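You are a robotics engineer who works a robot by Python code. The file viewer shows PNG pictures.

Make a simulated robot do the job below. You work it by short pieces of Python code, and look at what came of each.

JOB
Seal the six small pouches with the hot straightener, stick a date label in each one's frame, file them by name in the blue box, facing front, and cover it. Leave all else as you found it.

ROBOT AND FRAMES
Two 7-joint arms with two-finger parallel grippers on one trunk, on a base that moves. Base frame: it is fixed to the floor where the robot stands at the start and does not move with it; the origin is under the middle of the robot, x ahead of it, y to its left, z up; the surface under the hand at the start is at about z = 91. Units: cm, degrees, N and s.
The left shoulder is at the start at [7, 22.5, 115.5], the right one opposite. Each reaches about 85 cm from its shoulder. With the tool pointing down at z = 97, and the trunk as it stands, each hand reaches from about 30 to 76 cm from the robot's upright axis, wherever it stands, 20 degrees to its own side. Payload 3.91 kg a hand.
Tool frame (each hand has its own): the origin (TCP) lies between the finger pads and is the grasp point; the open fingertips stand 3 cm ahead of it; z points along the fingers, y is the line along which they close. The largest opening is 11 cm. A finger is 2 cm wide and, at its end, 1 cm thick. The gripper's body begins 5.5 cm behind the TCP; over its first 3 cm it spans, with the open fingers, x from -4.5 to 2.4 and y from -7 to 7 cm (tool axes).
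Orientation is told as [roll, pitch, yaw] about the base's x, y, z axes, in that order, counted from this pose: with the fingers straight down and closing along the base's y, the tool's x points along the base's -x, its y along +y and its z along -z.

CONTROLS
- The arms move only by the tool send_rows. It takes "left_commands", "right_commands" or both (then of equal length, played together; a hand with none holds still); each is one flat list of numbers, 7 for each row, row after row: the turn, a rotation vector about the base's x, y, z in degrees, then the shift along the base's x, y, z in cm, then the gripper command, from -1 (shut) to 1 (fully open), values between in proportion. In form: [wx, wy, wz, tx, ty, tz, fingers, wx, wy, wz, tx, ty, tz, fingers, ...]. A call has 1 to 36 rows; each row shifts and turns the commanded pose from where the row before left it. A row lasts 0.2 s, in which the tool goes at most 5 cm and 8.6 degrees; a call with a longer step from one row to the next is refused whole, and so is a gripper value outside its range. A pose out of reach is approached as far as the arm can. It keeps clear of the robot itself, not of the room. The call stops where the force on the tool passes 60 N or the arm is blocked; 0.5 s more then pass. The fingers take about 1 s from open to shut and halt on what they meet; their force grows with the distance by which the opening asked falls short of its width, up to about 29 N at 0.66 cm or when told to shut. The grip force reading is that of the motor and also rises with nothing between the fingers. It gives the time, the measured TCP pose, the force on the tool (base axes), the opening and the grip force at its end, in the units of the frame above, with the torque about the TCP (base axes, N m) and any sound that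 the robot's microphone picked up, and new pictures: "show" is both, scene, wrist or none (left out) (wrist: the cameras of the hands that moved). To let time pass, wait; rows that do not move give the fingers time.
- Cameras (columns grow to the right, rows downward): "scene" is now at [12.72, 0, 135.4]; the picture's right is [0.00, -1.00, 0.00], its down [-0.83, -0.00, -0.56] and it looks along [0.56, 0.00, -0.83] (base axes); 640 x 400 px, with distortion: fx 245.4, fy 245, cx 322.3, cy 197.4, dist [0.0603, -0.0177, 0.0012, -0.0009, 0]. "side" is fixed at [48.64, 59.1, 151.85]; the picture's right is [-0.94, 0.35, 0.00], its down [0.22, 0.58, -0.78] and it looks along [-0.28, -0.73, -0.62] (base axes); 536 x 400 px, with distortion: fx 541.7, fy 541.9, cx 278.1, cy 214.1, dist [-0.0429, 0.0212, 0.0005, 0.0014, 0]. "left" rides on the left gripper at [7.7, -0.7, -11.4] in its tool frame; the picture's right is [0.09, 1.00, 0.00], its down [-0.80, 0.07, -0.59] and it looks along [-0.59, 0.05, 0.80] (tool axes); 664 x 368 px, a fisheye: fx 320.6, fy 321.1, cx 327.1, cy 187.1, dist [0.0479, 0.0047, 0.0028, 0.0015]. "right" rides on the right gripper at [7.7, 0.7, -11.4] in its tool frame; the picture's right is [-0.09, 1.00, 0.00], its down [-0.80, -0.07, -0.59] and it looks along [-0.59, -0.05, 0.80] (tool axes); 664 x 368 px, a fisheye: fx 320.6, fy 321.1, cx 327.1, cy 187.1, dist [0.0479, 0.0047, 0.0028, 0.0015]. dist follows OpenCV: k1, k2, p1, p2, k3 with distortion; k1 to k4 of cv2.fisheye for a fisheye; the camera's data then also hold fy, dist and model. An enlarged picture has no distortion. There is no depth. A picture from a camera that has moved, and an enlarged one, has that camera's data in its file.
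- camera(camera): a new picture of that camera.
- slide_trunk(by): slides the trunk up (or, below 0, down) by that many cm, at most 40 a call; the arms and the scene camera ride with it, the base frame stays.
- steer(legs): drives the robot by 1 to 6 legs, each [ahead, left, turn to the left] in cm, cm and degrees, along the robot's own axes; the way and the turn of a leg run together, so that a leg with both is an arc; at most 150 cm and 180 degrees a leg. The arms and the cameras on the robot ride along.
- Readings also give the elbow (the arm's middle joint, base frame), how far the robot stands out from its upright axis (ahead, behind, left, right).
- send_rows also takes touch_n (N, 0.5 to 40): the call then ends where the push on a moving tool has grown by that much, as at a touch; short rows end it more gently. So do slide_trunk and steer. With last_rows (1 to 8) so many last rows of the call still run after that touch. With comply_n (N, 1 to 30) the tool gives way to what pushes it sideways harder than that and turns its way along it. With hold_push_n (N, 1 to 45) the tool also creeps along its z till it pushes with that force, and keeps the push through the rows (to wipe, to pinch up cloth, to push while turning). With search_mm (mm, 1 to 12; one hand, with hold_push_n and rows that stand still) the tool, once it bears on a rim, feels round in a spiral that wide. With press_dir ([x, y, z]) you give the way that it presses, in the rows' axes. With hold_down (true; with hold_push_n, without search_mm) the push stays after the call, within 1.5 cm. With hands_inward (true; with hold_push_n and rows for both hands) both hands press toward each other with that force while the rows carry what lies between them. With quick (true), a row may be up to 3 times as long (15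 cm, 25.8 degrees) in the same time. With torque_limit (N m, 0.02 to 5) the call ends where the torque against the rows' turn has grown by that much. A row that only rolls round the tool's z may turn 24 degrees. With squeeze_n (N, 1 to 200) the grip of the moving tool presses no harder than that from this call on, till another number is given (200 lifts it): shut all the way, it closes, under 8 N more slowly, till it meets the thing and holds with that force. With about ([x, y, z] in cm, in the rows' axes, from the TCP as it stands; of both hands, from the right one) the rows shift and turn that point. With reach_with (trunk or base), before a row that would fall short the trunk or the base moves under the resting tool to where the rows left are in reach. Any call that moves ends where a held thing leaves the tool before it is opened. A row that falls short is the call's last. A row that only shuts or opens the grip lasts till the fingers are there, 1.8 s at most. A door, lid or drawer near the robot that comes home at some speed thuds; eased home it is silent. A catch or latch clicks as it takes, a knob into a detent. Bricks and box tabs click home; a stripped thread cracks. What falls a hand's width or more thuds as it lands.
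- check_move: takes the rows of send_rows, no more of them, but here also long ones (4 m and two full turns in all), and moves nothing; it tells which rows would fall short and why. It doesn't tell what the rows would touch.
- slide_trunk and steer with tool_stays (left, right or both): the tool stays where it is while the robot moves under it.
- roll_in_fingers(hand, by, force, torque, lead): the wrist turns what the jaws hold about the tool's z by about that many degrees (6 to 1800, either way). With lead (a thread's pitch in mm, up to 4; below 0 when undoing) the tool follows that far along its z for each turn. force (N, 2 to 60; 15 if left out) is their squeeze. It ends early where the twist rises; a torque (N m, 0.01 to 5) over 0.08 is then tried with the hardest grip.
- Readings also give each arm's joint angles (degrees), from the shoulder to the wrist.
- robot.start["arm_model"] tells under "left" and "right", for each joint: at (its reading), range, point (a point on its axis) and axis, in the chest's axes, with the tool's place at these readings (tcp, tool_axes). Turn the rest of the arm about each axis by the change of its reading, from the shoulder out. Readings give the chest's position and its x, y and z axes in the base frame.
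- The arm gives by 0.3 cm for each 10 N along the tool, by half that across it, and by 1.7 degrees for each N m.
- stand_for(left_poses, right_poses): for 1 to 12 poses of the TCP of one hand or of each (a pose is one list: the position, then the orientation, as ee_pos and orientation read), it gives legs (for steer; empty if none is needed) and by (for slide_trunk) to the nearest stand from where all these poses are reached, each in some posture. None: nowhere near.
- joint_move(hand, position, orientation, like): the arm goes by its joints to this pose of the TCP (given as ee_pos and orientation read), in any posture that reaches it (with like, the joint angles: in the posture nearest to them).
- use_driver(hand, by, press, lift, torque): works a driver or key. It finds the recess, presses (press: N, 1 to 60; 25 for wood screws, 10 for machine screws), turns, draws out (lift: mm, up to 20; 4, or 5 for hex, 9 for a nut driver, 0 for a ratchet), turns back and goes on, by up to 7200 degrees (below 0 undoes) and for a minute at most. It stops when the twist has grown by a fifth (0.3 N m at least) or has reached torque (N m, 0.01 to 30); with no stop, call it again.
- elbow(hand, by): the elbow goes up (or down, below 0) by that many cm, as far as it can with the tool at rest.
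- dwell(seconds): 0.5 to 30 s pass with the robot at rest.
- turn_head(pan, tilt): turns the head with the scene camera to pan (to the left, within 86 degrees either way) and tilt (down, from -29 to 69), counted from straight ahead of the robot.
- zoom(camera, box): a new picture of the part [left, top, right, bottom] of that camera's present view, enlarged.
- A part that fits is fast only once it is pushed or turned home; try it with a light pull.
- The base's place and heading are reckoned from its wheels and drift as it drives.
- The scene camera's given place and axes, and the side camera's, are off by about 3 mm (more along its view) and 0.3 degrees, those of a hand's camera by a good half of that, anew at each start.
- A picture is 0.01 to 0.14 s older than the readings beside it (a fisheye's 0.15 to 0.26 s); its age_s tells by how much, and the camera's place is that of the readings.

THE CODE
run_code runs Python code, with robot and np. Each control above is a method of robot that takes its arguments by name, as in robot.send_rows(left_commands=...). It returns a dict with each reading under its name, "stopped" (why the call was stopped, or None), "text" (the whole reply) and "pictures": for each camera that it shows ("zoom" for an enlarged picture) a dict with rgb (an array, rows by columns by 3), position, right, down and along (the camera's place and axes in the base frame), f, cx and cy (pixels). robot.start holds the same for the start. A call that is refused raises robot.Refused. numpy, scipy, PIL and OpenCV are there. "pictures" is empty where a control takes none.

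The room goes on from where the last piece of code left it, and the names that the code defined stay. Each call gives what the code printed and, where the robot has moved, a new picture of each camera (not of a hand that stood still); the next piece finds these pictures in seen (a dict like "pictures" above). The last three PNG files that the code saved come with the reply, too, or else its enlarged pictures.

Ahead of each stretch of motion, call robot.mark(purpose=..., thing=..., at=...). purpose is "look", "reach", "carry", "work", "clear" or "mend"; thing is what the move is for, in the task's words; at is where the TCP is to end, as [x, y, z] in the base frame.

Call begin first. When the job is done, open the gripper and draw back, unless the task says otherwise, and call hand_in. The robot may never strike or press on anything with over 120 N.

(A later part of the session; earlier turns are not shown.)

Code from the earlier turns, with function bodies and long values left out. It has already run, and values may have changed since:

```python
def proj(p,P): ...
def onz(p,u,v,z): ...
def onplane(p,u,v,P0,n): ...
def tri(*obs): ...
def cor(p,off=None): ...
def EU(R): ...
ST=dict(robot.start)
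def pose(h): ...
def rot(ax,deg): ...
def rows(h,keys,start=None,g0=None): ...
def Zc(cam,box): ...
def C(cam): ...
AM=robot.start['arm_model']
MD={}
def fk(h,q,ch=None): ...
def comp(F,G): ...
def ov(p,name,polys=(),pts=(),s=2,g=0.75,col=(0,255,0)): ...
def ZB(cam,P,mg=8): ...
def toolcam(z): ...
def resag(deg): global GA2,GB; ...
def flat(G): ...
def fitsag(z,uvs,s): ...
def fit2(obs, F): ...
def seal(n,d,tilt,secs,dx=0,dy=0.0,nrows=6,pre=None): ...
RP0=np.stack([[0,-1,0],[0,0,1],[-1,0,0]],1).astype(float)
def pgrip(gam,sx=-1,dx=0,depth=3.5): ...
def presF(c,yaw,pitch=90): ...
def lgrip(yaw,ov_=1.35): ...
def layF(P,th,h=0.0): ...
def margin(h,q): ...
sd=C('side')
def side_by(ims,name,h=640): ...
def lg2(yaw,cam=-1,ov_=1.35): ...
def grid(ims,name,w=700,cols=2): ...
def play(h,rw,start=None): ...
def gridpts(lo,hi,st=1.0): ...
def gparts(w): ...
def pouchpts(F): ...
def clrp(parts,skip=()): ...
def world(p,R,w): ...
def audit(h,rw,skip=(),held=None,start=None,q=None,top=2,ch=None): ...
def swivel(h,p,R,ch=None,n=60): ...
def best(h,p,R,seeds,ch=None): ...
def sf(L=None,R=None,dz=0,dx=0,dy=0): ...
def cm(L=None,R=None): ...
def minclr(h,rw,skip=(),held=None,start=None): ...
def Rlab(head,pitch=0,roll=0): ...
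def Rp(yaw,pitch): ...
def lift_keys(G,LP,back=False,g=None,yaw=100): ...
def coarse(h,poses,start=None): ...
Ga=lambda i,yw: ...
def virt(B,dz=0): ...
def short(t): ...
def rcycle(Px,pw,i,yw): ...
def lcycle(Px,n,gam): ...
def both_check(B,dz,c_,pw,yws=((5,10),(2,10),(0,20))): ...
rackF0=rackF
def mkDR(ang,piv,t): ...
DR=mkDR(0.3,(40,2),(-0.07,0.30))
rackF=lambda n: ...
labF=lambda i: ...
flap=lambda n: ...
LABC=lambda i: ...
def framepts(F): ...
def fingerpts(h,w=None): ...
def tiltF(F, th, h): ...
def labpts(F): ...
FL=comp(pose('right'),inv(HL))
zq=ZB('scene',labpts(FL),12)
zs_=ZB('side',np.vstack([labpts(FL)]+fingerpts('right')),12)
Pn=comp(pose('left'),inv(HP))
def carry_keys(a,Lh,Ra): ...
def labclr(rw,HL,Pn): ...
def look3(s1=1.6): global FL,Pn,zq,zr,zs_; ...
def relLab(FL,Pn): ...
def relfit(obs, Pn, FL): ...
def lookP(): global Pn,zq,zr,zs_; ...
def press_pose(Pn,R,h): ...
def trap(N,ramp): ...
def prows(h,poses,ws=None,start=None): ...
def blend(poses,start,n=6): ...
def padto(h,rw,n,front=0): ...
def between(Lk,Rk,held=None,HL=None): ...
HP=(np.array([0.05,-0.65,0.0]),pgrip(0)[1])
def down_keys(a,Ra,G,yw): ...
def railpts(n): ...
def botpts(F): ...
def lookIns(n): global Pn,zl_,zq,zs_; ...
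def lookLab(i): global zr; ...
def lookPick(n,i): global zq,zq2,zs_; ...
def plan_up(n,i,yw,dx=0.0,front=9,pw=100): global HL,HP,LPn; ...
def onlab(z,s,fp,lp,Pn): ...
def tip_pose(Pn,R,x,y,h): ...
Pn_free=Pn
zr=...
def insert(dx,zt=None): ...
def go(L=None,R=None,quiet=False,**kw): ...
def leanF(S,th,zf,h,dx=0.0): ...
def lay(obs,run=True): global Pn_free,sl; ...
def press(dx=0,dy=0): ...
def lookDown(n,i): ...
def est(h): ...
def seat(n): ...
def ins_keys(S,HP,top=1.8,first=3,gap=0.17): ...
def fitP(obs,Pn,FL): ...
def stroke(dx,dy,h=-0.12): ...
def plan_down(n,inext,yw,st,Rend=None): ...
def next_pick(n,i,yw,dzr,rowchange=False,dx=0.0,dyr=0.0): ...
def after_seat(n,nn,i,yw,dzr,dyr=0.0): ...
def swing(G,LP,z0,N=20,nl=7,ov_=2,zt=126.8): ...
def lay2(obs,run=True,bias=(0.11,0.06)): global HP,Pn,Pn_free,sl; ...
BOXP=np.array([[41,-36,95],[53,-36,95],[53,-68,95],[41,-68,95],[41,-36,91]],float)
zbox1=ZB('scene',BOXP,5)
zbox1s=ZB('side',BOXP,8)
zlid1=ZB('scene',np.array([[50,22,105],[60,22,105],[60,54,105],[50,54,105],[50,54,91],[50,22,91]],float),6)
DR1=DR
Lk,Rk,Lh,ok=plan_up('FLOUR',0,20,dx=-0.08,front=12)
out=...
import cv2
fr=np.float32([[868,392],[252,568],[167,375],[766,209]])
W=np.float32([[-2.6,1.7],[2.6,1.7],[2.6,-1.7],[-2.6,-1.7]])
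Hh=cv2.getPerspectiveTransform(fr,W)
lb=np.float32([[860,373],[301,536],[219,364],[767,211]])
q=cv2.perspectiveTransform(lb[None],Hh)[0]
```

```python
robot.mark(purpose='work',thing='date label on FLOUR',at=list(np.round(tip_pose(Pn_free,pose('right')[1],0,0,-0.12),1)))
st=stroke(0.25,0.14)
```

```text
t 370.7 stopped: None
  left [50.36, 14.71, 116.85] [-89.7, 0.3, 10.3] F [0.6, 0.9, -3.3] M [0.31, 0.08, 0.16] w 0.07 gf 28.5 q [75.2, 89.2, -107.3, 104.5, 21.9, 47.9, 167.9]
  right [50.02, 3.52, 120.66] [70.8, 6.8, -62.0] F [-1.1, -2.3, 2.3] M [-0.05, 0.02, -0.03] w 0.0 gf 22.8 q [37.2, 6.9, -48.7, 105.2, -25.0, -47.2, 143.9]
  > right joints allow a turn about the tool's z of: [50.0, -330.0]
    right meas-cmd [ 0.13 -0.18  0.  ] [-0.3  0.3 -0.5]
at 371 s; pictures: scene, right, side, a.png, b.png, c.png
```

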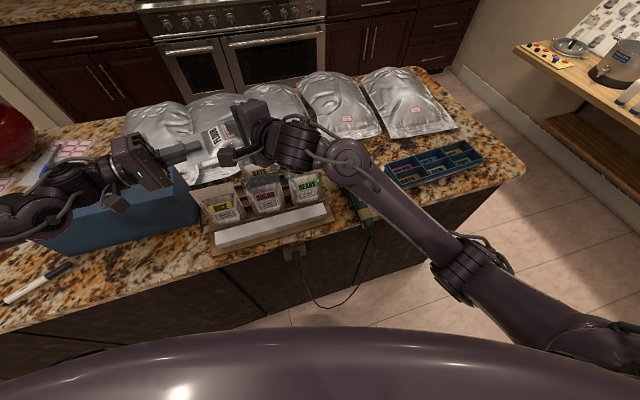

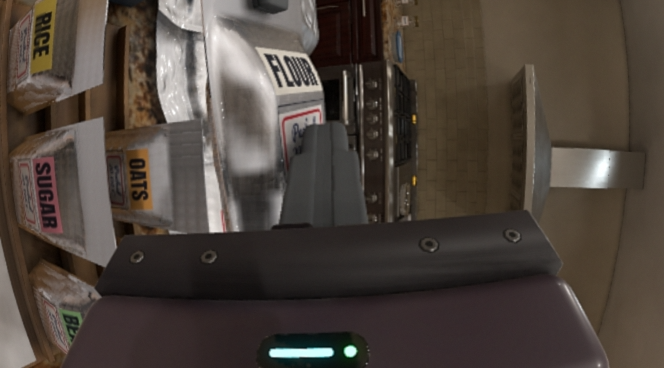

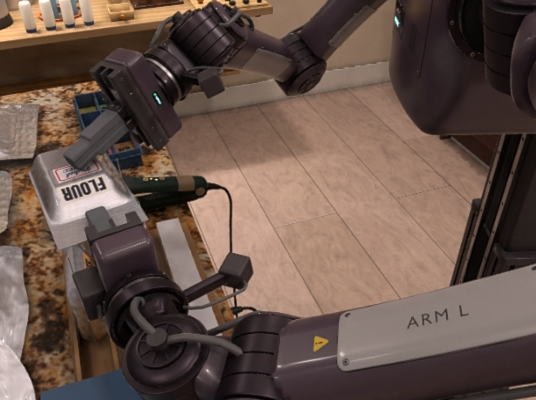

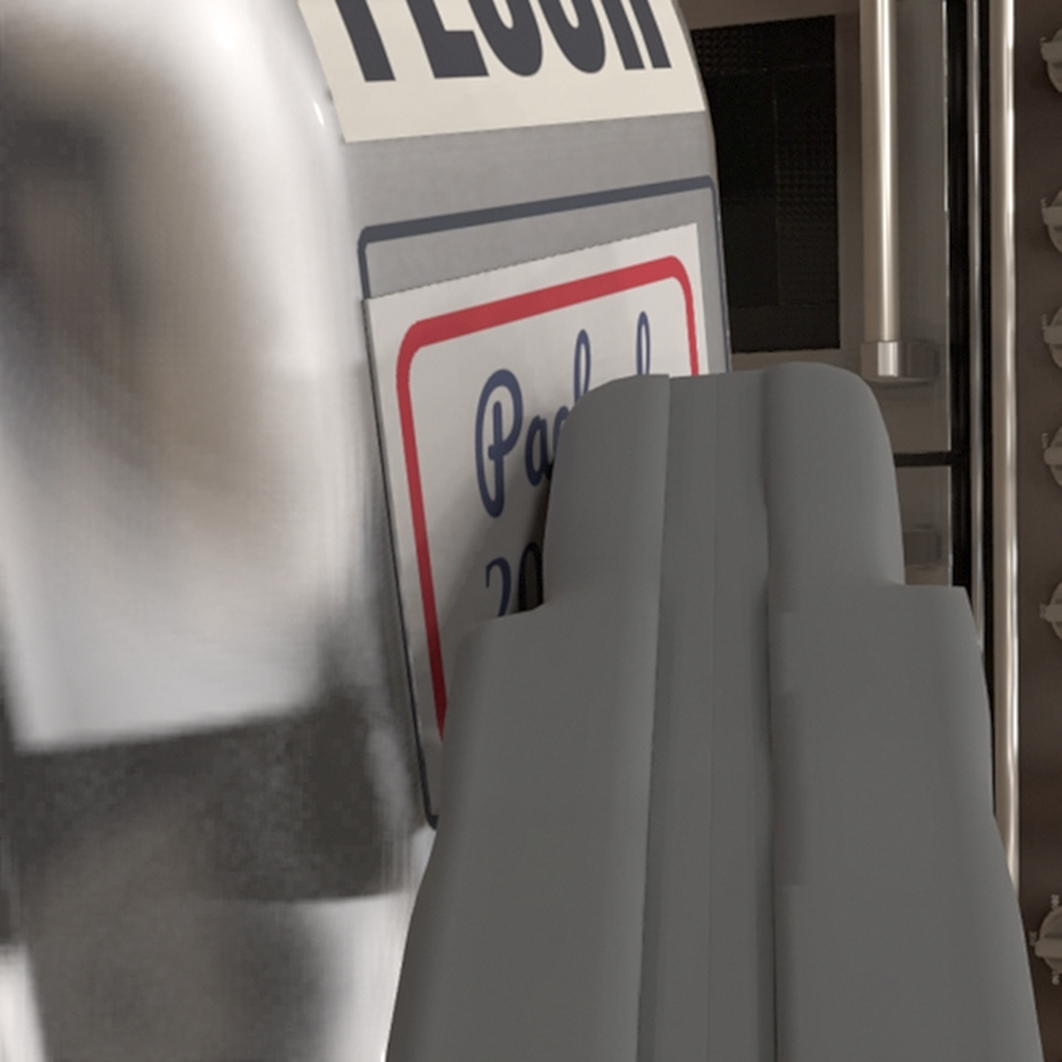

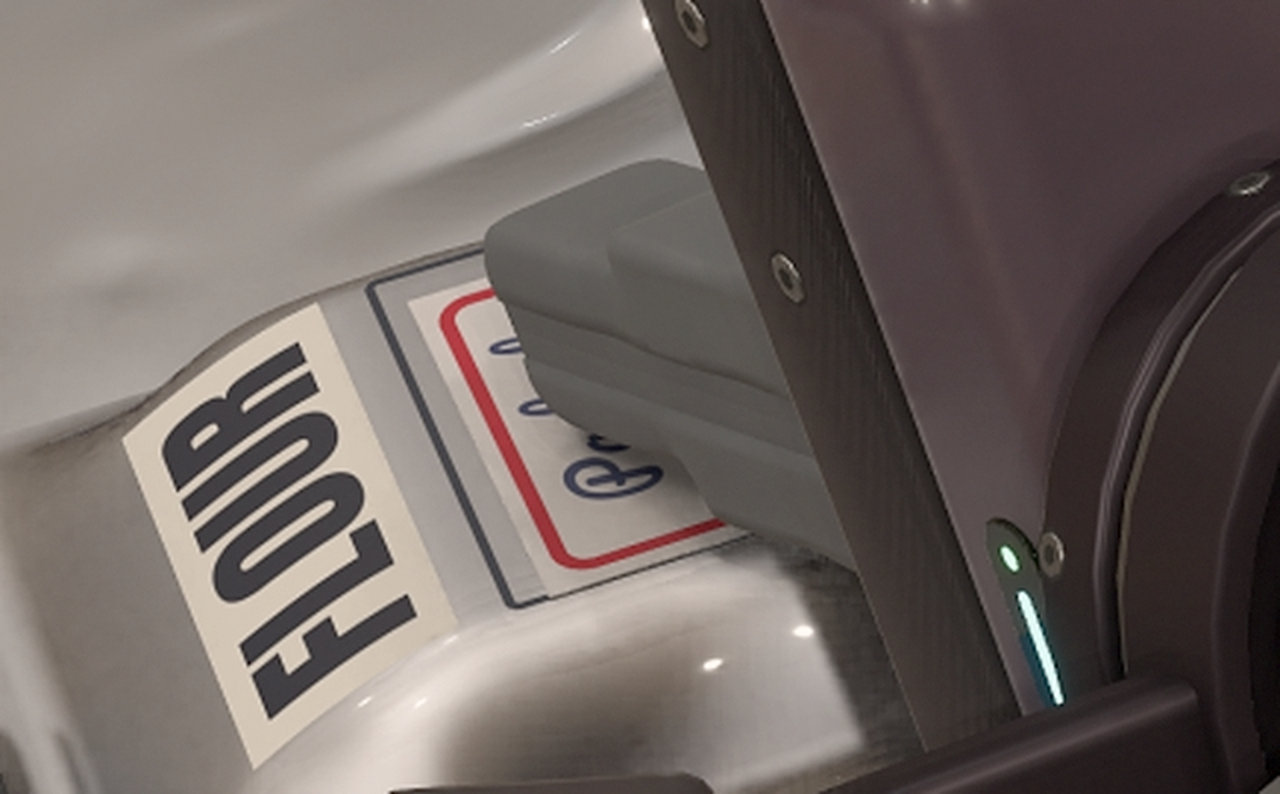

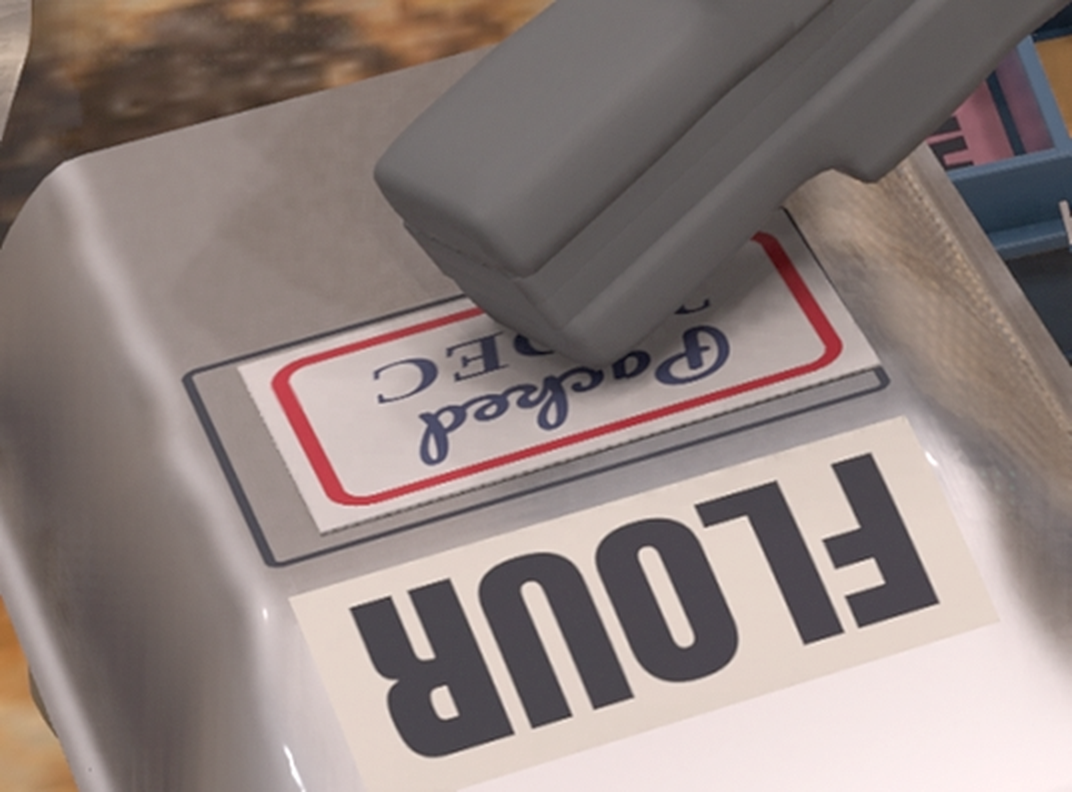

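```python
Rr=st[1]; tg=tip_pose(Pn_free,Rr,0,0,-0.72)
robot.mark(purpose='work',thing='date label on FLOUR',at=list(np.round(tg,1)))
r=go(None,rows('right',[(2,tg,Rr,None),(1,tg,Rr,None)],start=st)); st=(tg,Rr)
```

```text
t 371.4 stopped: None
  left [50.33, 14.67, 116.61] [-89.1, 0.4, 10.1] F [0.1, 2.8, -6.5] M [0.7, 0.14, 0.13] w 0.08 gf 28.6 q [75.4, 89.4, -107.2, 104.6, 20.7, 48.0, 167.3]
  right [49.9, 3.58, 120.19] [71.1, 6.7, -61.8] F [-0.9, -2.7, 5.5] M [-0.02, -0.09, -0.08] w 0.0 gf 22.2 q [36.9, 7.3, -49.5, 105.3, -23.3, -46.7, 143.0]
  > right joints allow a turn about the tool's z of: [50.0, -330.0]
    right meas-cmd [ 0.01 -0.12  0.13] [-0.2 -0.  -0.3]
at 371 s; pictures: scene, right, side
```

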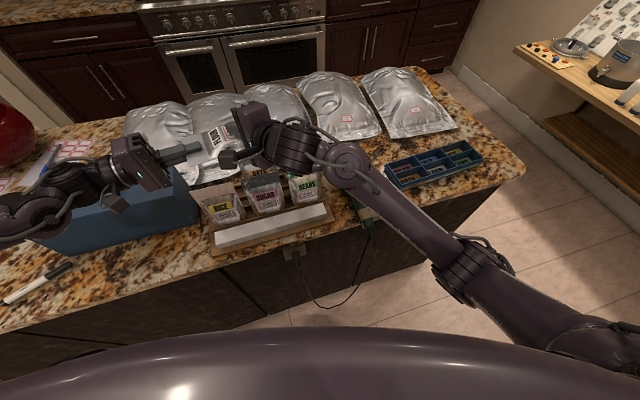

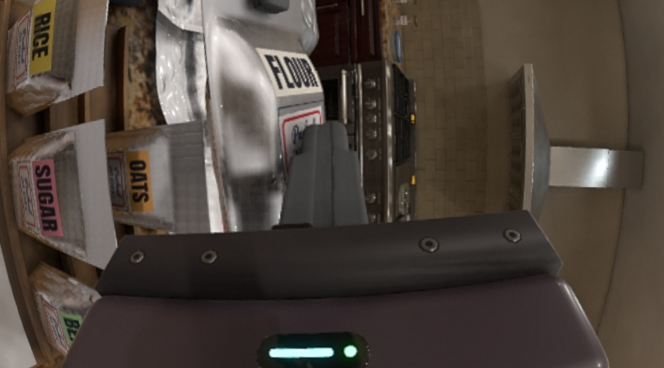

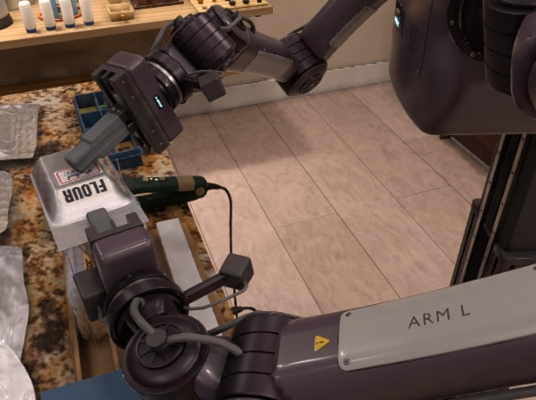

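```python
print(r['text']); 
print(HP, EU(HP[1]), DR, DR1, MD if not isinstance(MD,dict) else MD.keys())
```

```text
time: 371.4
left_ee_pos: [50.33, 14.67, 116.61]
left_orientation: [-89.1, 0.4, 10.1]
left_ft_force: [0.1, 2.8, -6.5]
left_moment: [0.7, 0.14, 0.13]
left_grip_width: 0.08
left_gripper_force: 28.6
left_joint angles: [75.4, 89.4, -107.2, 104.6, 20.7, 48.0, 167.3]
left_elbow: [19.42, 49.8, 133.29]
right_ee_pos: [49.9, 3.58, 120.19]
right_orientation: [71.1, 6.7, -61.8]
right_ft_force: [-0.9, -2.7, 5.5]
right_moment: [-0.02, -0.09, -0.08]
right_grip_width: 0.0
right_gripper_force: 22.2
right_joint angles: [36.9, 7.3, -49.5, 105.3, -23.3, -46.7, 143.0]
right_elbow: [11.45, -28.84, 111.21]
right joints allow a turn about the tool's z of: [50.0, -330.0]
trunk travel left (down, up): [-84.1, 9.9]
robot x, y, heading: [-5.13, 2.76, -18.2]
stands out: [55.2, 26.5, 58.7, 31.5]
chest position: [-4.95, 2.89, 134.5]
chest axes: [[0.9507, -0.3102, -0.0035], [0.3102, 0.9507, -0.0022], [0.004, 0.001, 1.0]]
head pan, tilt: [0.1, 55.7]
(array([-0.  , -0.18, -0.  ]), array([[-1., -0.,  0.],
       [-0., -0., -1.],
       [-0., -1., -0.]])) [-90.     0.     0.18] (array([-0.06,  0.09,  0.  ]), array([[ 1.  , -0.01,  0.  ],
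       [ 0.01,  1.  ,  0.  ],
       [ 0.  ,  0.  ,  1.  ]])) (array([-0.06,  0.09,  0.  ]), array([[ 1.  , -0.01,  0.  ],
       [ 0.01,  1.  ,  0.  ],
       [ 0.  ,  0.  ,  1.  ]])) dict_keys(['left', 'right'])
at 371 s; pictures: none, as the robot has not moved
```

```python
print([l for l in robot.start['text'].split('\n') if 'stands' in l or 'ee_pos' in l or 'orient' in l or 'joint' in l or 'elbow' in l])
print({h:AM[h]['range'] for h in AM if h in('left','right')})
for nm in ('zbox1','zbox1s','zlid1','zlid1h'):
    p=globals()[nm]; print(nm,p['cam'],p['rgb'].shape,p['position'],p['f'])
ov(zbox1,'a.png',s=2); ov(zbox1s,'b.png',s=2); ov(zlid1,'c.png',s=2)
```

```text
['left_ee_pos: [54.26, 20.98, 116.25]', 'left_orientation: [-0.1, -0.1, 0.0]', 'left_joint angles: [146.2, 14.7, -142.0, 72.5, -83.8, 59.1, 124.9]', 'left_elbow: [24.62, 29.0, 138.97]', 'right_ee_pos: [47.99, -15.52, 111.65]', 'right_orientation: [0.0, 0.2, 0.0]', 'right_joint angles: [142.8, 26.6, -121.9, 94.7, -83.8, 45.0, 147.1]', 'right_elbow: [24.4, -34.29, 136.64]', 'stands out: [59.4, 26.5, 36.7, 42.2]']
{'left': [[-66.0, 170.0], [-23.0, 147.0], [-147.0, 147.0], [2.0, 144.0], [-84.0, 84.0], [-115.0, 115.0], [-172.0, 172.0]], 'right': [[-66.0, 170.0], [-23.0, 147.0], [-147.0, 147.0], [2.0, 144.0], [-84.0, 84.0], [-115.0, 115.0], [-172.0, 172.0]]}
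zbox1 scene (397, 640, 3) [  6.74  -0.64 154.32] 1349.8
zbox1s side (396, 536, 3) [ 48.55  59.12 152.07] 2158.7
zlid1 scene (397, 640, 3) [  6.74  -0.64 154.32] 840.5
zlid1h scene (397, 640, 3) [  6.74  -0.64 154.32] 2138.4
at 371 s; pictures: a.png, b.png, c.png
```

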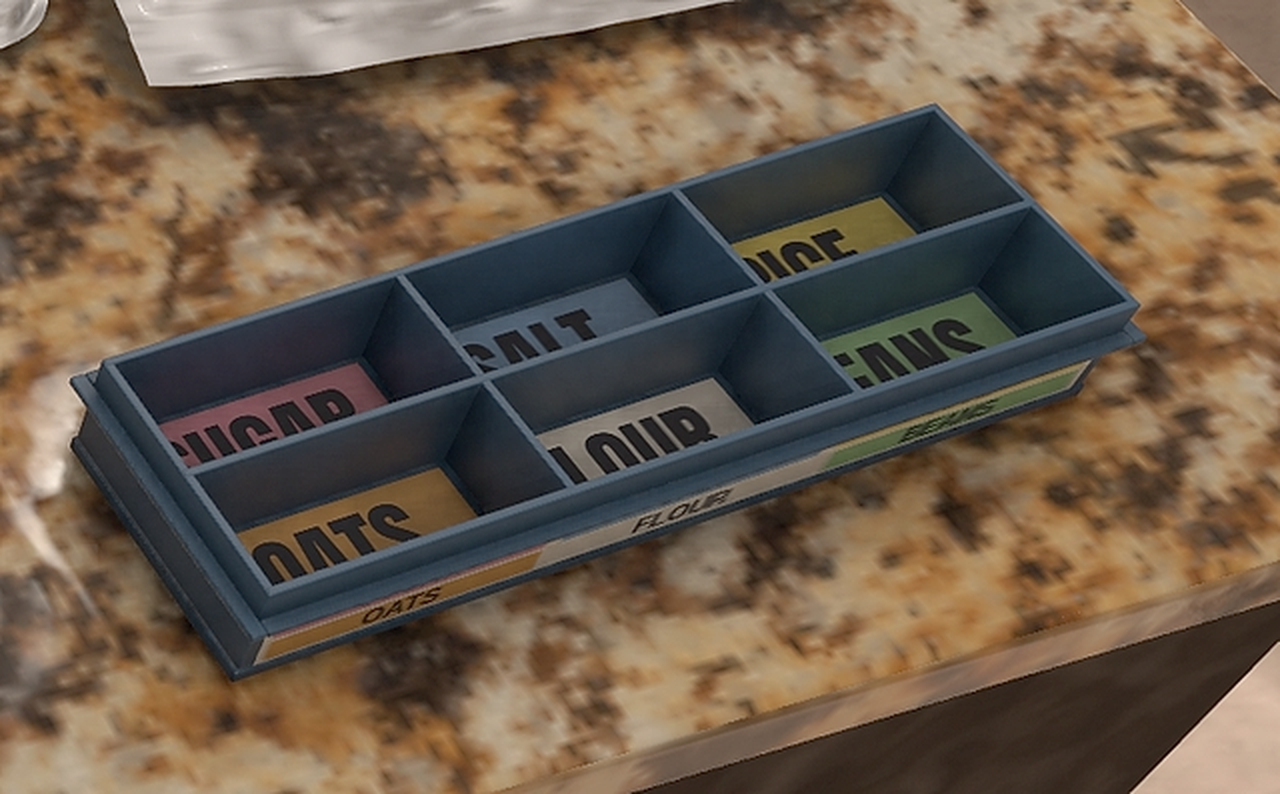

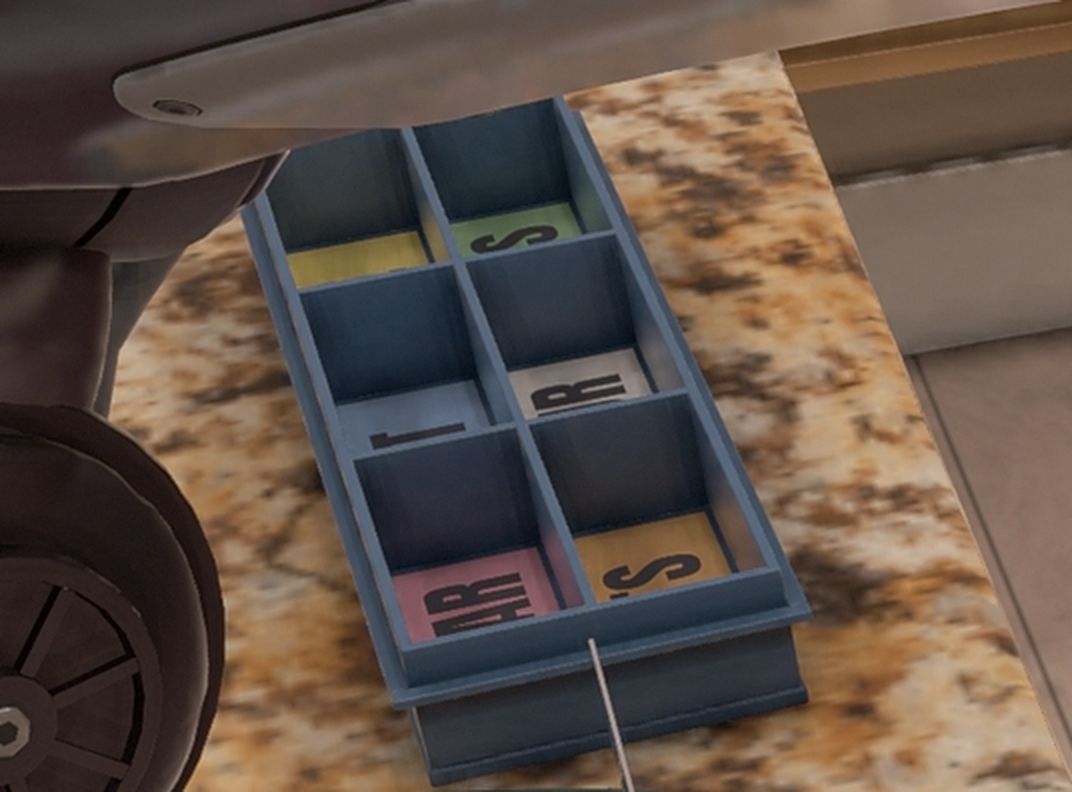

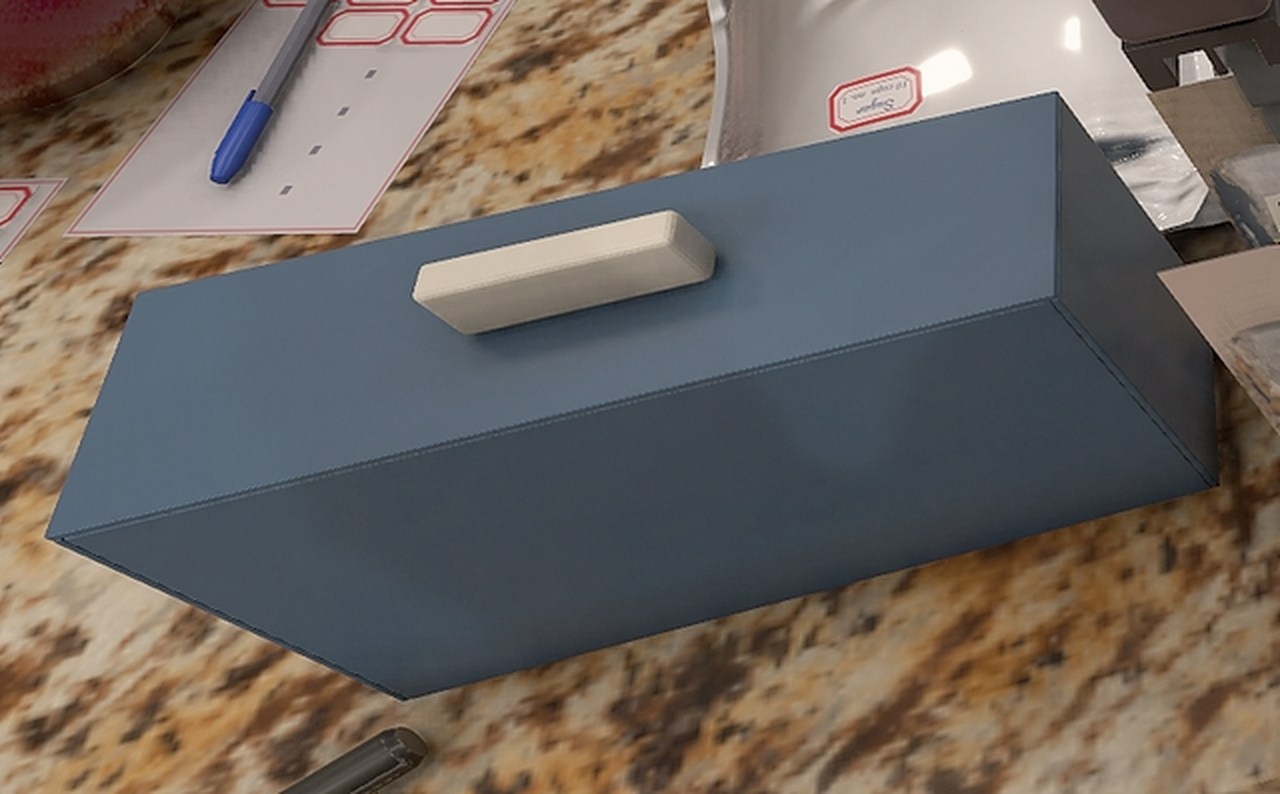

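```python
from scipy.optimize import least_squares
def boxpt(x,key):
    cx,cy,yw,zr_,L,W,t,fo,zf=x
    kind,a,b=key  # a: -1 near,+1 far ; b: +1 left, -1 right
    if kind=='o': P=[a*W/2,b*L/2,zr_]
    elif kind=='i': P=[a*(W/2-t),b*(L/2-t),zr_]
    elif kind=='d': P=[0,b*(L-t)/6,zr_]
    elif kind=='f': P=[a*(W/2+fo),b*(L/2+fo),zf]
    elif kind=='b': P=[a*(W/2),b*(L/2),91]
    return np.array([cx,cy,0])+rot('z',yw)@np.array(P,float)
def tD(D,P): return D[0]+D[1]@np.array(P,float)
oA={('o',-1,1):(271,598),('o',1,1):(104,360),('o',1,-1):(935,104),('o',-1,-1):(1140,304),('i',-1,1):(273,586),('i',1,1):(115,363),('i',1,-1):(933,111),('i',-1,-1):(1127,300),('d',0,1):(479,378),('d',0,-1):(765,286),('f',-1,1):(268,637),('f',1,1):(70,379),('f',-1,-1):(1146,339),('b',-1,1):(233,681),('b',1,1):(71,445)}
oB={('o',-1,1):(781,569),('o',1,1):(404,654),('f',-1,1):(810,609),('f',1,1):(390,703),('d',0,1):(521,424),('d',0,-1):(457,260),('b',-1,1):(807,701),('b',1,1):(431,786)}
def res(x):
    e=[(proj(zbox1,tD(DR1,boxpt(x[:9],k)))[0]*2-v) for k,v in oA.items()]+[(proj(zbox1s,boxpt(x[:9],k)+[x[9],x[10],0])[0]*2-v) for k,v in oB.items()]
    return np.r_[np.ravel(e),x[9:]*3]
s=least_squares(res,[47.3,-52,3.5,95,30,9.2,0.25,0.5,94,0,0]); print(s.x, np.round(s.fun,0)); BX0=s.x[:9]
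def lidpt(x,key):
    cx,cy,yw,zt,L,W,hl,hw,hz=x; kind,a,b=key
    P={'t':[a*W/2,b*L/2,zt],'b':[a*W/2,b*L/2,91],'ht':[a*hw/2,b*hl/2,hz],'hb':[a*hw/2,b*hl/2,zt]}[kind]
    return np.array([cx,cy,0])+rot('z',yw)@np.array(P,float)
oL={('t',-1,1):(46,538),('t',1,1):(137,294),('t',1,-1):(1058,92),('t',-1,-1):(1056,297),('b',-1,1):(404,700),('b',-1,-1):(1218,487),('ht',-1,1):(411,296),('ht',1,1):(421,264),('ht',1,-1):(677,208),('ht',-1,-1):(669,244),('hb',-1,1):(468,337),('hb',-1,-1):(714,279)}
s=least_squares(lambda x:np.ravel([(proj(zlid1,tD(DR1,lidpt(x,k)))[0]*2-v) for k,v in oL.items()]),[55,38,0,105.3,31,9.8,8,1.6,107.5]); print(s.x,np.round(s.fun)); LD0=s.x
```

```text
[ 47.16 -52.09   3.22  94.94  29.89   9.35   0.29   0.47  93.9    0.14  -0.05] [  1.   0.  -2.  -0.  -1.  -3.   1.   1.   2.   1.   0.   1.  -1.  -2.  -0.   1.   5.   0.  -1.   2. -12.   1.   3.  -2.   0.  -3.   2.  -0.   3.   2.   0.
   1.  -5.  -2.   1.   1.   2.  -1.  -0.   0.   1.   3.  -1.   1.   2.  -1.   0.  -0.]
[ 55.02  37.78  -0.3  105.25  30.88  10.08   7.9    1.44 107.69] [-1. -1.  2. -2. -0. -1. -1. -1. -0. -1.  2. -1.  1.  3. -0.  2. -3.  1. -0. -3.  0.  2.  2.  3.]
at 371 s; pictures: none, as the robot has not moved
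```

```python
a,B,pts,axs=fk('left',ST['left_joint angles']); print(a,np.round(pts,1)); print(np.linalg.norm(pts[3]-pts[1]),np.linalg.norm(pts[5]-pts[3]),np.linalg.norm(a-pts[5]))
FLOOR=91.3
CELL={'OATS':(-1,1),'FLOUR':(-1,0),'BEANS':(-1,-1),'SUGAR':(1,1),'SALT':(1,0),'RICE':(1,-1)}
def boxF(n,bx=None):
    x=BX0 if bx is None else bx; a,b=CELL[n]; R=rot('z',x[2])
    return np.array([x[0],x[1],FLOOR+16.25])+R@np.array([a*(x[5]-x[6])/4,b*(x[4]-x[6])/3,0]),R@RP0
print(RP0,[ (n,boxF(n)[0]) for n in CELL])
print(pgrip(0),pgrip(20),pgrip(-20))
```

```text
[ 49.88  14.78 116.94] [[  6.   15.6 134.5]
 [  8.2  22.3 134.5]
 [ 11.1  30.8 134.4]
 [ 19.4  50.1 133.3]
 [ 40.3  37.5 118.5]
 [ 46.6  33.5 117.2]
 [ 47.5  28.1 117.1]]
30.06418134066049 35.670789240440186 19.001110682362942
[[ 0.  0. -1.]
 [-1.  0.  0.]
 [ 0.  1.  0.]] [('OATS', array([ 44.35, -42.37, 107.55])), ('FLOUR', array([ 44.9 , -52.22, 107.55])), ('BEANS', array([ 45.45, -62.07, 107.55])), ('SUGAR', array([ 48.87, -42.11, 107.55])), ('SALT', array([ 49.42, -51.96, 107.55])), ('RICE', array([ 49.98, -61.82, 107.55]))]
(array([ 0. , -0.5,  0. ]), array([[-1., -0.,  0.],
       [ 0., -0., -1.],
       [ 0., -1.,  0.]])) (array([-0.48, -0.34,  0.  ]), array([[-0.94,  0.  ,  0.34],
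       [-0.34, -0.  , -0.94],
       [ 0.  , -1.  ,  0.  ]])) (array([ 0.48, -0.34,  0.  ]), array([[-0.94, -0.  , -0.34],
       [ 0.34,  0.  , -0.94],
       [ 0.  , -1.  ,  0.  ]]))
at 371 s; pictures: none, as the robot has not moved
```

```python
def lean2(S,sx,sy,th,ph,ox,oy,h):
    """S seat frame (X right,Y up,Z to the front). sx=+1 lean to the front,-1 back; sy=+1 lean to the right,-1 left.
    foot centre is offset by ox (toward the lean, Z) and oy (toward the lean, X), and h over its seat"""
    R=rot([0,0,1],-sy*ph)@rot([1,0,0],sx*th); e=np.array([0,-16.25,0.])
    return comp(S,(e+[sy*oy,h,sx*ox]-R@e,R))
LEAN={'FLOUR':(1,-1),'SALT':(-1,-1),'RICE':(-1,1),'SUGAR':(-1,-1),'BEANS':(1,1),'OATS':(1,-1)}
def chB(B,dz=0): return np.array([B[0]+0.18,B[1]+0.1,134.5+dz]),rot('z',B[2])
def lidF0(x=None):
    x=LD0 if x is None else x
    return np.array([x[0],x[1],x[8]]),rot('z',x[2])@RP0
def lgrip(gam,depth=2.0): return pgrip(gam,depth=depth)
GAM={'FLOUR':0,'SALT':0,'RICE':15,'SUGAR':0,'BEANS':10,'OATS':0}
def keyposes(gl=0):
    K={}
    for n in CELL:
        H=pgrip(GAM[n])
        if n!='FLOUR':
            K['r'+n]=comp(rackF0(n),H); K['ru'+n]=(K['r'+n][0]+[0,0,13],K['r'+n][1])
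        K['b'+n]=comp(lean2(boxF(n),*LEAN[n],10,4,0,0,4.5),H)
    Lf=comp(lidF0(),lgrip(gl)); K['lid']=Lf; K['lidu']=(Lf[0]+[0,-3,19],Lf[1])
    Lb=comp((np.array([BX0[0],BX0[1],110.6]),rot('z',BX0[2])@RP0),lgrip(gl)); K['lb']=Lb; K['lbu']=(Lb[0]+[0,0,16],Lb[1])
    return K
a,Bm,pts,axs=fk('left',ST['left_joint angles']); WR=Bm.T@(pts[5]-a); print(WR)
def dist(B,dz,K):
    t,R=chB(B,dz); s=t+R@np.array([7,22.5,0]); return {k:round(float(np.linalg.norm(p+Q@WR-s))) for k,(p,Q) in K.items()}
K=keyposes(-10)
for B in [(-3,-27,-22),(-3,-32,-22),(-3,-36,-20),(-4,-30,-30),(0,-35,-8),(3,-35,0)]:
    print(B,dist(B,0,K))
```

```text
[ -0.     0.01 -19.  ]
(-3, -27, -22) {'rOATS': 45, 'ruOATS': 45, 'bOATS': 41, 'bFLOUR': 50, 'rBEANS': 36, 'ruBEANS': 36, 'bBEANS': 59, 'rSUGAR': 38, 'ruSUGAR': 37, 'bSUGAR': 53, 'rSALT': 44, 'ruSALT': 44, 'bSALT': 59, 'rRICE': 45, 'ruRICE': 45, 'bRICE': 66, 'lid': 61, 'lidu': 60, 'lb': 59, 'lbu': 60}
(-3, -32, -22) {'rOATS': 47, 'ruOATS': 47, 'bOATS': 38, 'bFLOUR': 45, 'rBEANS': 37, 'ruBEANS': 36, 'bBEANS': 55, 'rSUGAR': 39, 'ruSUGAR': 39, 'bSUGAR': 50, 'rSALT': 44, 'ruSALT': 44, 'bSALT': 56, 'rRICE': 48, 'ruRICE': 48, 'bRICE': 63, 'lid': 65, 'lidu': 63, 'lb': 55, 'lbu': 56}
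(-3, -36, -20) {'rOATS': 49, 'ruOATS': 48, 'bOATS': 36, 'bFLOUR': 43, 'rBEANS': 38, 'ruBEANS': 38, 'bBEANS': 52, 'rSUGAR': 41, 'ruSUGAR': 41, 'bSUGAR': 49, 'rSALT': 46, 'ruSALT': 45, 'bSALT': 55, 'rRICE': 51, 'ruRICE': 51, 'bRICE': 61, 'lid': 68, 'lidu': 66, 'lb': 53, 'lbu': 54}
(-4, -30, -30) {'rOATS': 46, 'ruOATS': 45, 'bOATS': 36, 'bFLOUR': 44, 'rBEANS': 36, 'ruBEANS': 35, 'bBEANS': 54, 'rSUGAR': 38, 'ruSUGAR': 38, 'bSUGAR': 49, 'rSALT': 43, 'ruSALT': 43, 'bSALT': 55, 'rRICE': 48, 'ruRICE': 47, 'bRICE': 62, 'lid': 64, 'lidu': 62, 'lb': 54, 'lbu': 55}
(0, -35, -8) {'rOATS': 49, 'ruOATS': 48, 'bOATS': 39, 'bFLOUR': 47, 'rBEANS': 39, 'ruBEANS': 38, 'bBEANS': 56, 'rSUGAR': 41, 'ruSUGAR': 40, 'bSUGAR': 52, 'rSALT': 46, 'ruSALT': 46, 'bSALT': 58, 'rRICE': 50, 'ruRICE': 49, 'bRICE': 64, 'lid': 66, 'lidu': 64, 'lb': 56, 'lbu': 57}
(3, -35, 0) {'rOATS': 48, 'ruOATS': 48, 'bOATS': 40, 'bFLOUR': 48, 'rBEANS': 38, 'ruBEANS': 38, 'bBEANS': 57, 'rSUGAR': 41, 'ruSUGAR': 40, 'bSUGAR': 52, 'rSALT': 46, 'ruSALT': 46, 'bSALT': 58, 'rRICE': 49, 'ruRICE': 49, 'bRICE': 65, 'lid': 65, 'lidu': 64, 'lb': 57, 'lbu': 58}
at 371 s; pictures: none, as the robot has not moved
```

```python
cl=C('left'); ov(cl,'a.png',s=2,g=0.6)
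zc1=Zc('scene',[260,200,400,330]); ov(zc1,'b.png',s=1.6,g=0.5)
zc2=Zc('side',[160,120,536,400]); ov(zc2,'c.png',s=2,g=0.55)
```

```text
at 371 s; pictures: a.png, b.png, c.png
```

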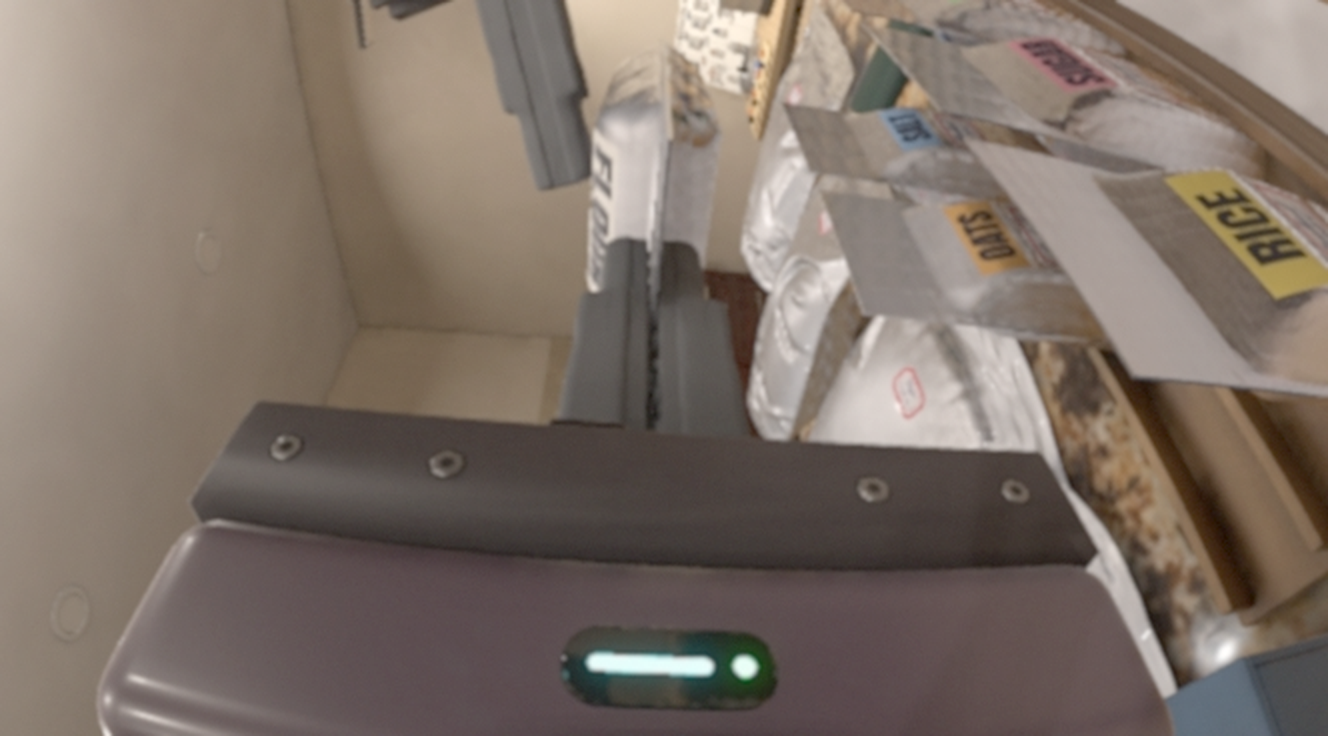

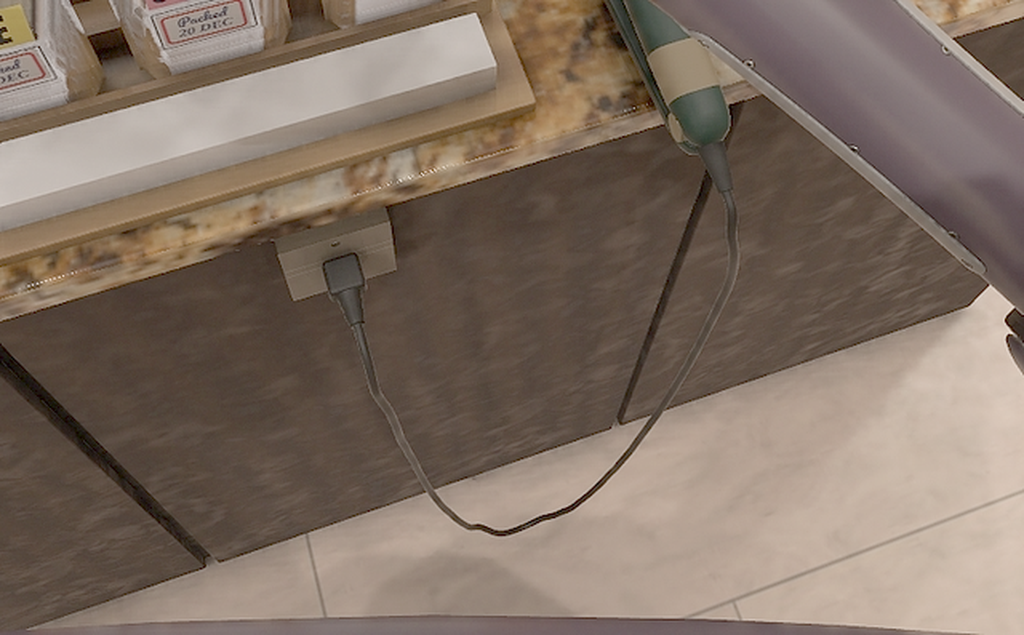

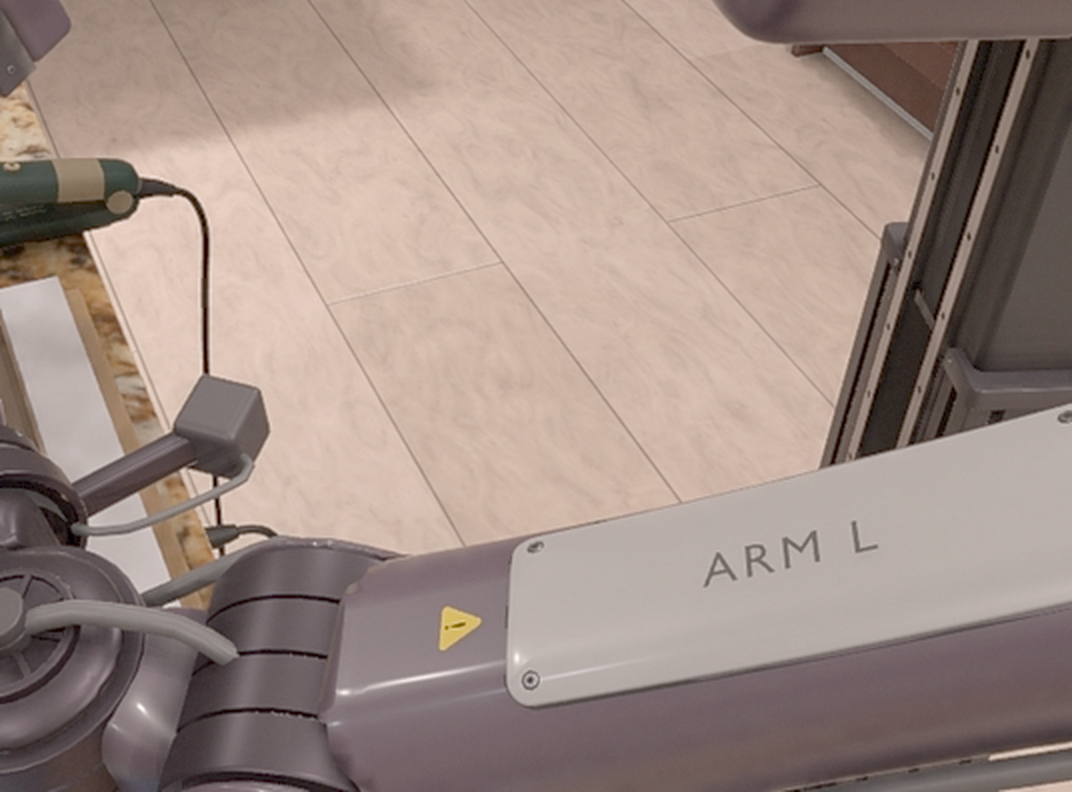

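```python
for xx in (25,26,27,28,29):
    print(xx,onplane(zc1,503/1.6,533/1.6,[xx,0,0],[1,0,0]),onplane(zc1,380/1.6,398/1.6,[xx,0,0],[1,0,0]),onplane(zc1,660/1.6,415/1.6,[xx,0,0],[1,0,0]))
for z in (0,10): print(onz(zc1,212/1.6,562/1.6,z),onz(zc1,620/1.6,425/1.6,z),onz(zc1,970/1.6,305/1.6,z))
print(tri((zc1,727/1.6,193/1.6),(zc2,176/2,191/2)),tri((zc1,355/1.6,322/1.6),(zc2,238/2,531/2)))
for uv in ((207,240),(206,360),(218,520)): print([onplane(zc2,uv[0]/2,uv[1]/2,[xx,0,0],[1,0,0]) for xx in (25,26,27)])
```

```text
25 [25.   -9.32 39.67] [25.   -1.47 90.32] [ 25.   -20.65  64.69]
26 [26.   -9.8  33.39] [26.   -1.52 86.81] [ 26.   -21.75  59.79]
27 [ 27.   -10.27  27.11] [27.   -1.57 83.31] [ 27.   -22.85  54.88]
28 [ 28.   -10.75  20.83] [28.   -1.62 79.8 ] [ 28.   -23.95  49.97]
29 [ 29.   -11.23  14.55] [29.   -1.67 76.3 ] [ 29.   -25.05  45.06]
[38.7  20.77  0.  ] [ 38.58 -29.99   0.  ] [ 38.75 -78.97   0.  ]
[36.63 19.39 10.  ] [ 36.51 -28.08  10.  ] [ 36.68 -73.89  10.  ]
(array([ 29.43, -22.74,  92.03]), array([0.04, 0.04])) (array([32.33, -1.36, 81.62]), array([0.01, 0.01]))
[array([ 25.  , -32.68,  79.5 ]), array([ 26.  , -28.78,  82.58]), array([ 27.  , -24.88,  85.67])]
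[array([ 25.  , -35.86,  64.14]), array([ 26.  , -31.83,  67.87]), array([ 27.  , -27.8 ,  71.61])]
[array([ 25.  , -35.78,  43.84]), array([ 26.  , -31.75,  48.44]), array([ 27.  , -27.72,  53.03])]
at 371 s; pictures: none, as the robot has not moved
```

```python
cs=C('scene'); bx,by,th=ST['robot x, y, heading']; Rb=rot('z',th)
for uv in ((60,356),(150,338),(250,329),(330,327),(420,329),(520,338)):
    print(uv,[np.round((onz(cs,*uv,z)-[bx,by,0])@Rb,0) for z in (5,25,40)])
zb=Zc('scene',[60,250,420,370]); ov(zb,'a.png',s=2,g=0.45)
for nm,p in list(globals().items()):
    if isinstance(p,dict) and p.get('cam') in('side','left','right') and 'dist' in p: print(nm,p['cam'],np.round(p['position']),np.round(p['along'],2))
```

```text
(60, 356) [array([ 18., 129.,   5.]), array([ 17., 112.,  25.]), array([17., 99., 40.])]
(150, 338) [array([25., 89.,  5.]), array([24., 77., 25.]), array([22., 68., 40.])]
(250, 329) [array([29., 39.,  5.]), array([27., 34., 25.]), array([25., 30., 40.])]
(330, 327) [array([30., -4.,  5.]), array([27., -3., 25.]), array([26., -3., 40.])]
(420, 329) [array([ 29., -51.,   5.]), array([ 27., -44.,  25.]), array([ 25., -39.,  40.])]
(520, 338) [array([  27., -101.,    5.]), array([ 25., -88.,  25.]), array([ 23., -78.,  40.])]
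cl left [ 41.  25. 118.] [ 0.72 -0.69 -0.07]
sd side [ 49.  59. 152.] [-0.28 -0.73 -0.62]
at 371 s; pictures: a.png
```

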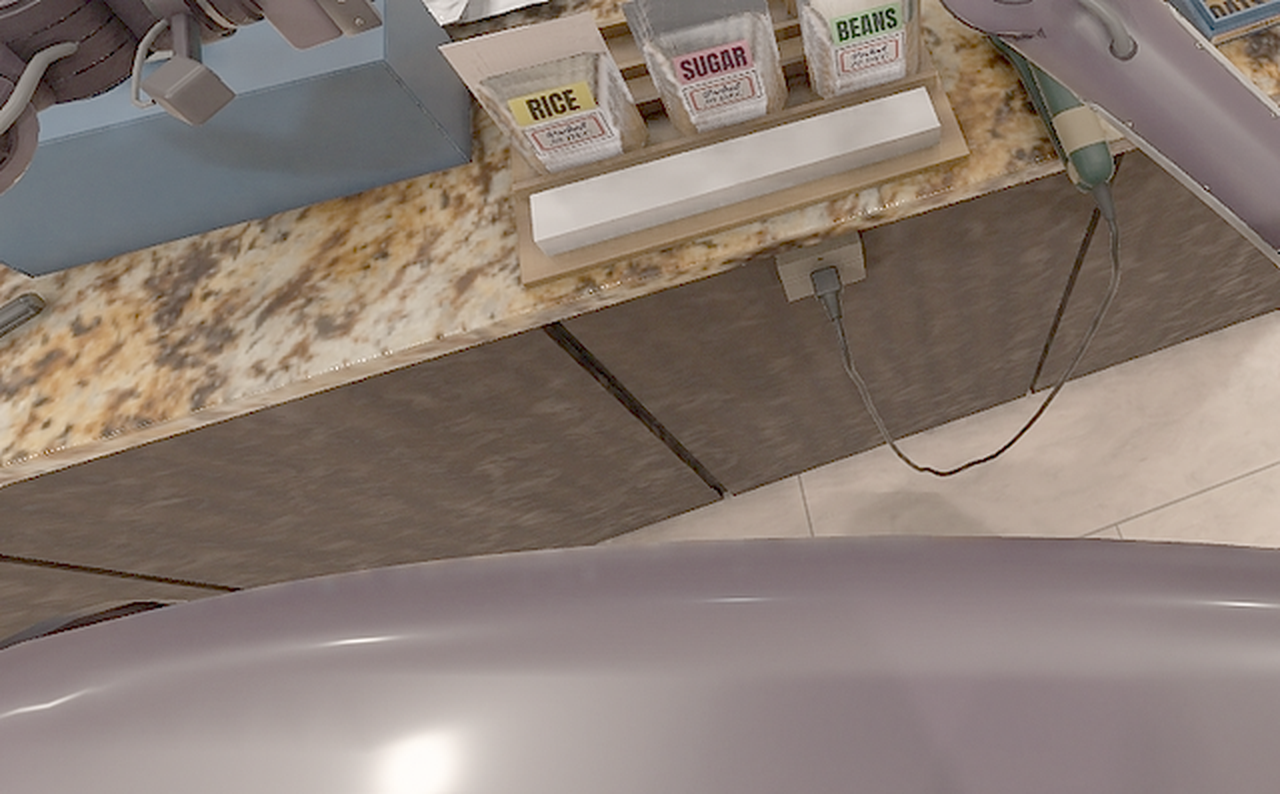

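```python
s0=dict(robot.start['pictures']['side']); s0['cam']='side'; s0=cor(s0)
def foot(B,z,a=26.5,w=26.5): return np.array([B[0],B[1],0])+np.array([[a,w,z],[a,0,z],[a,-w,z],[0,-w,z],[-a,-w,z]])@rot('z',B[2]).T
ov(s0,'a.png',polys=[foot((0,0,0),25),foot((0,0,0),5)],s=2,g=0.6); ov(sd,'b.png',s=2,g=0.6)
```

```text
at 371 s; pictures: a.png, b.png
```

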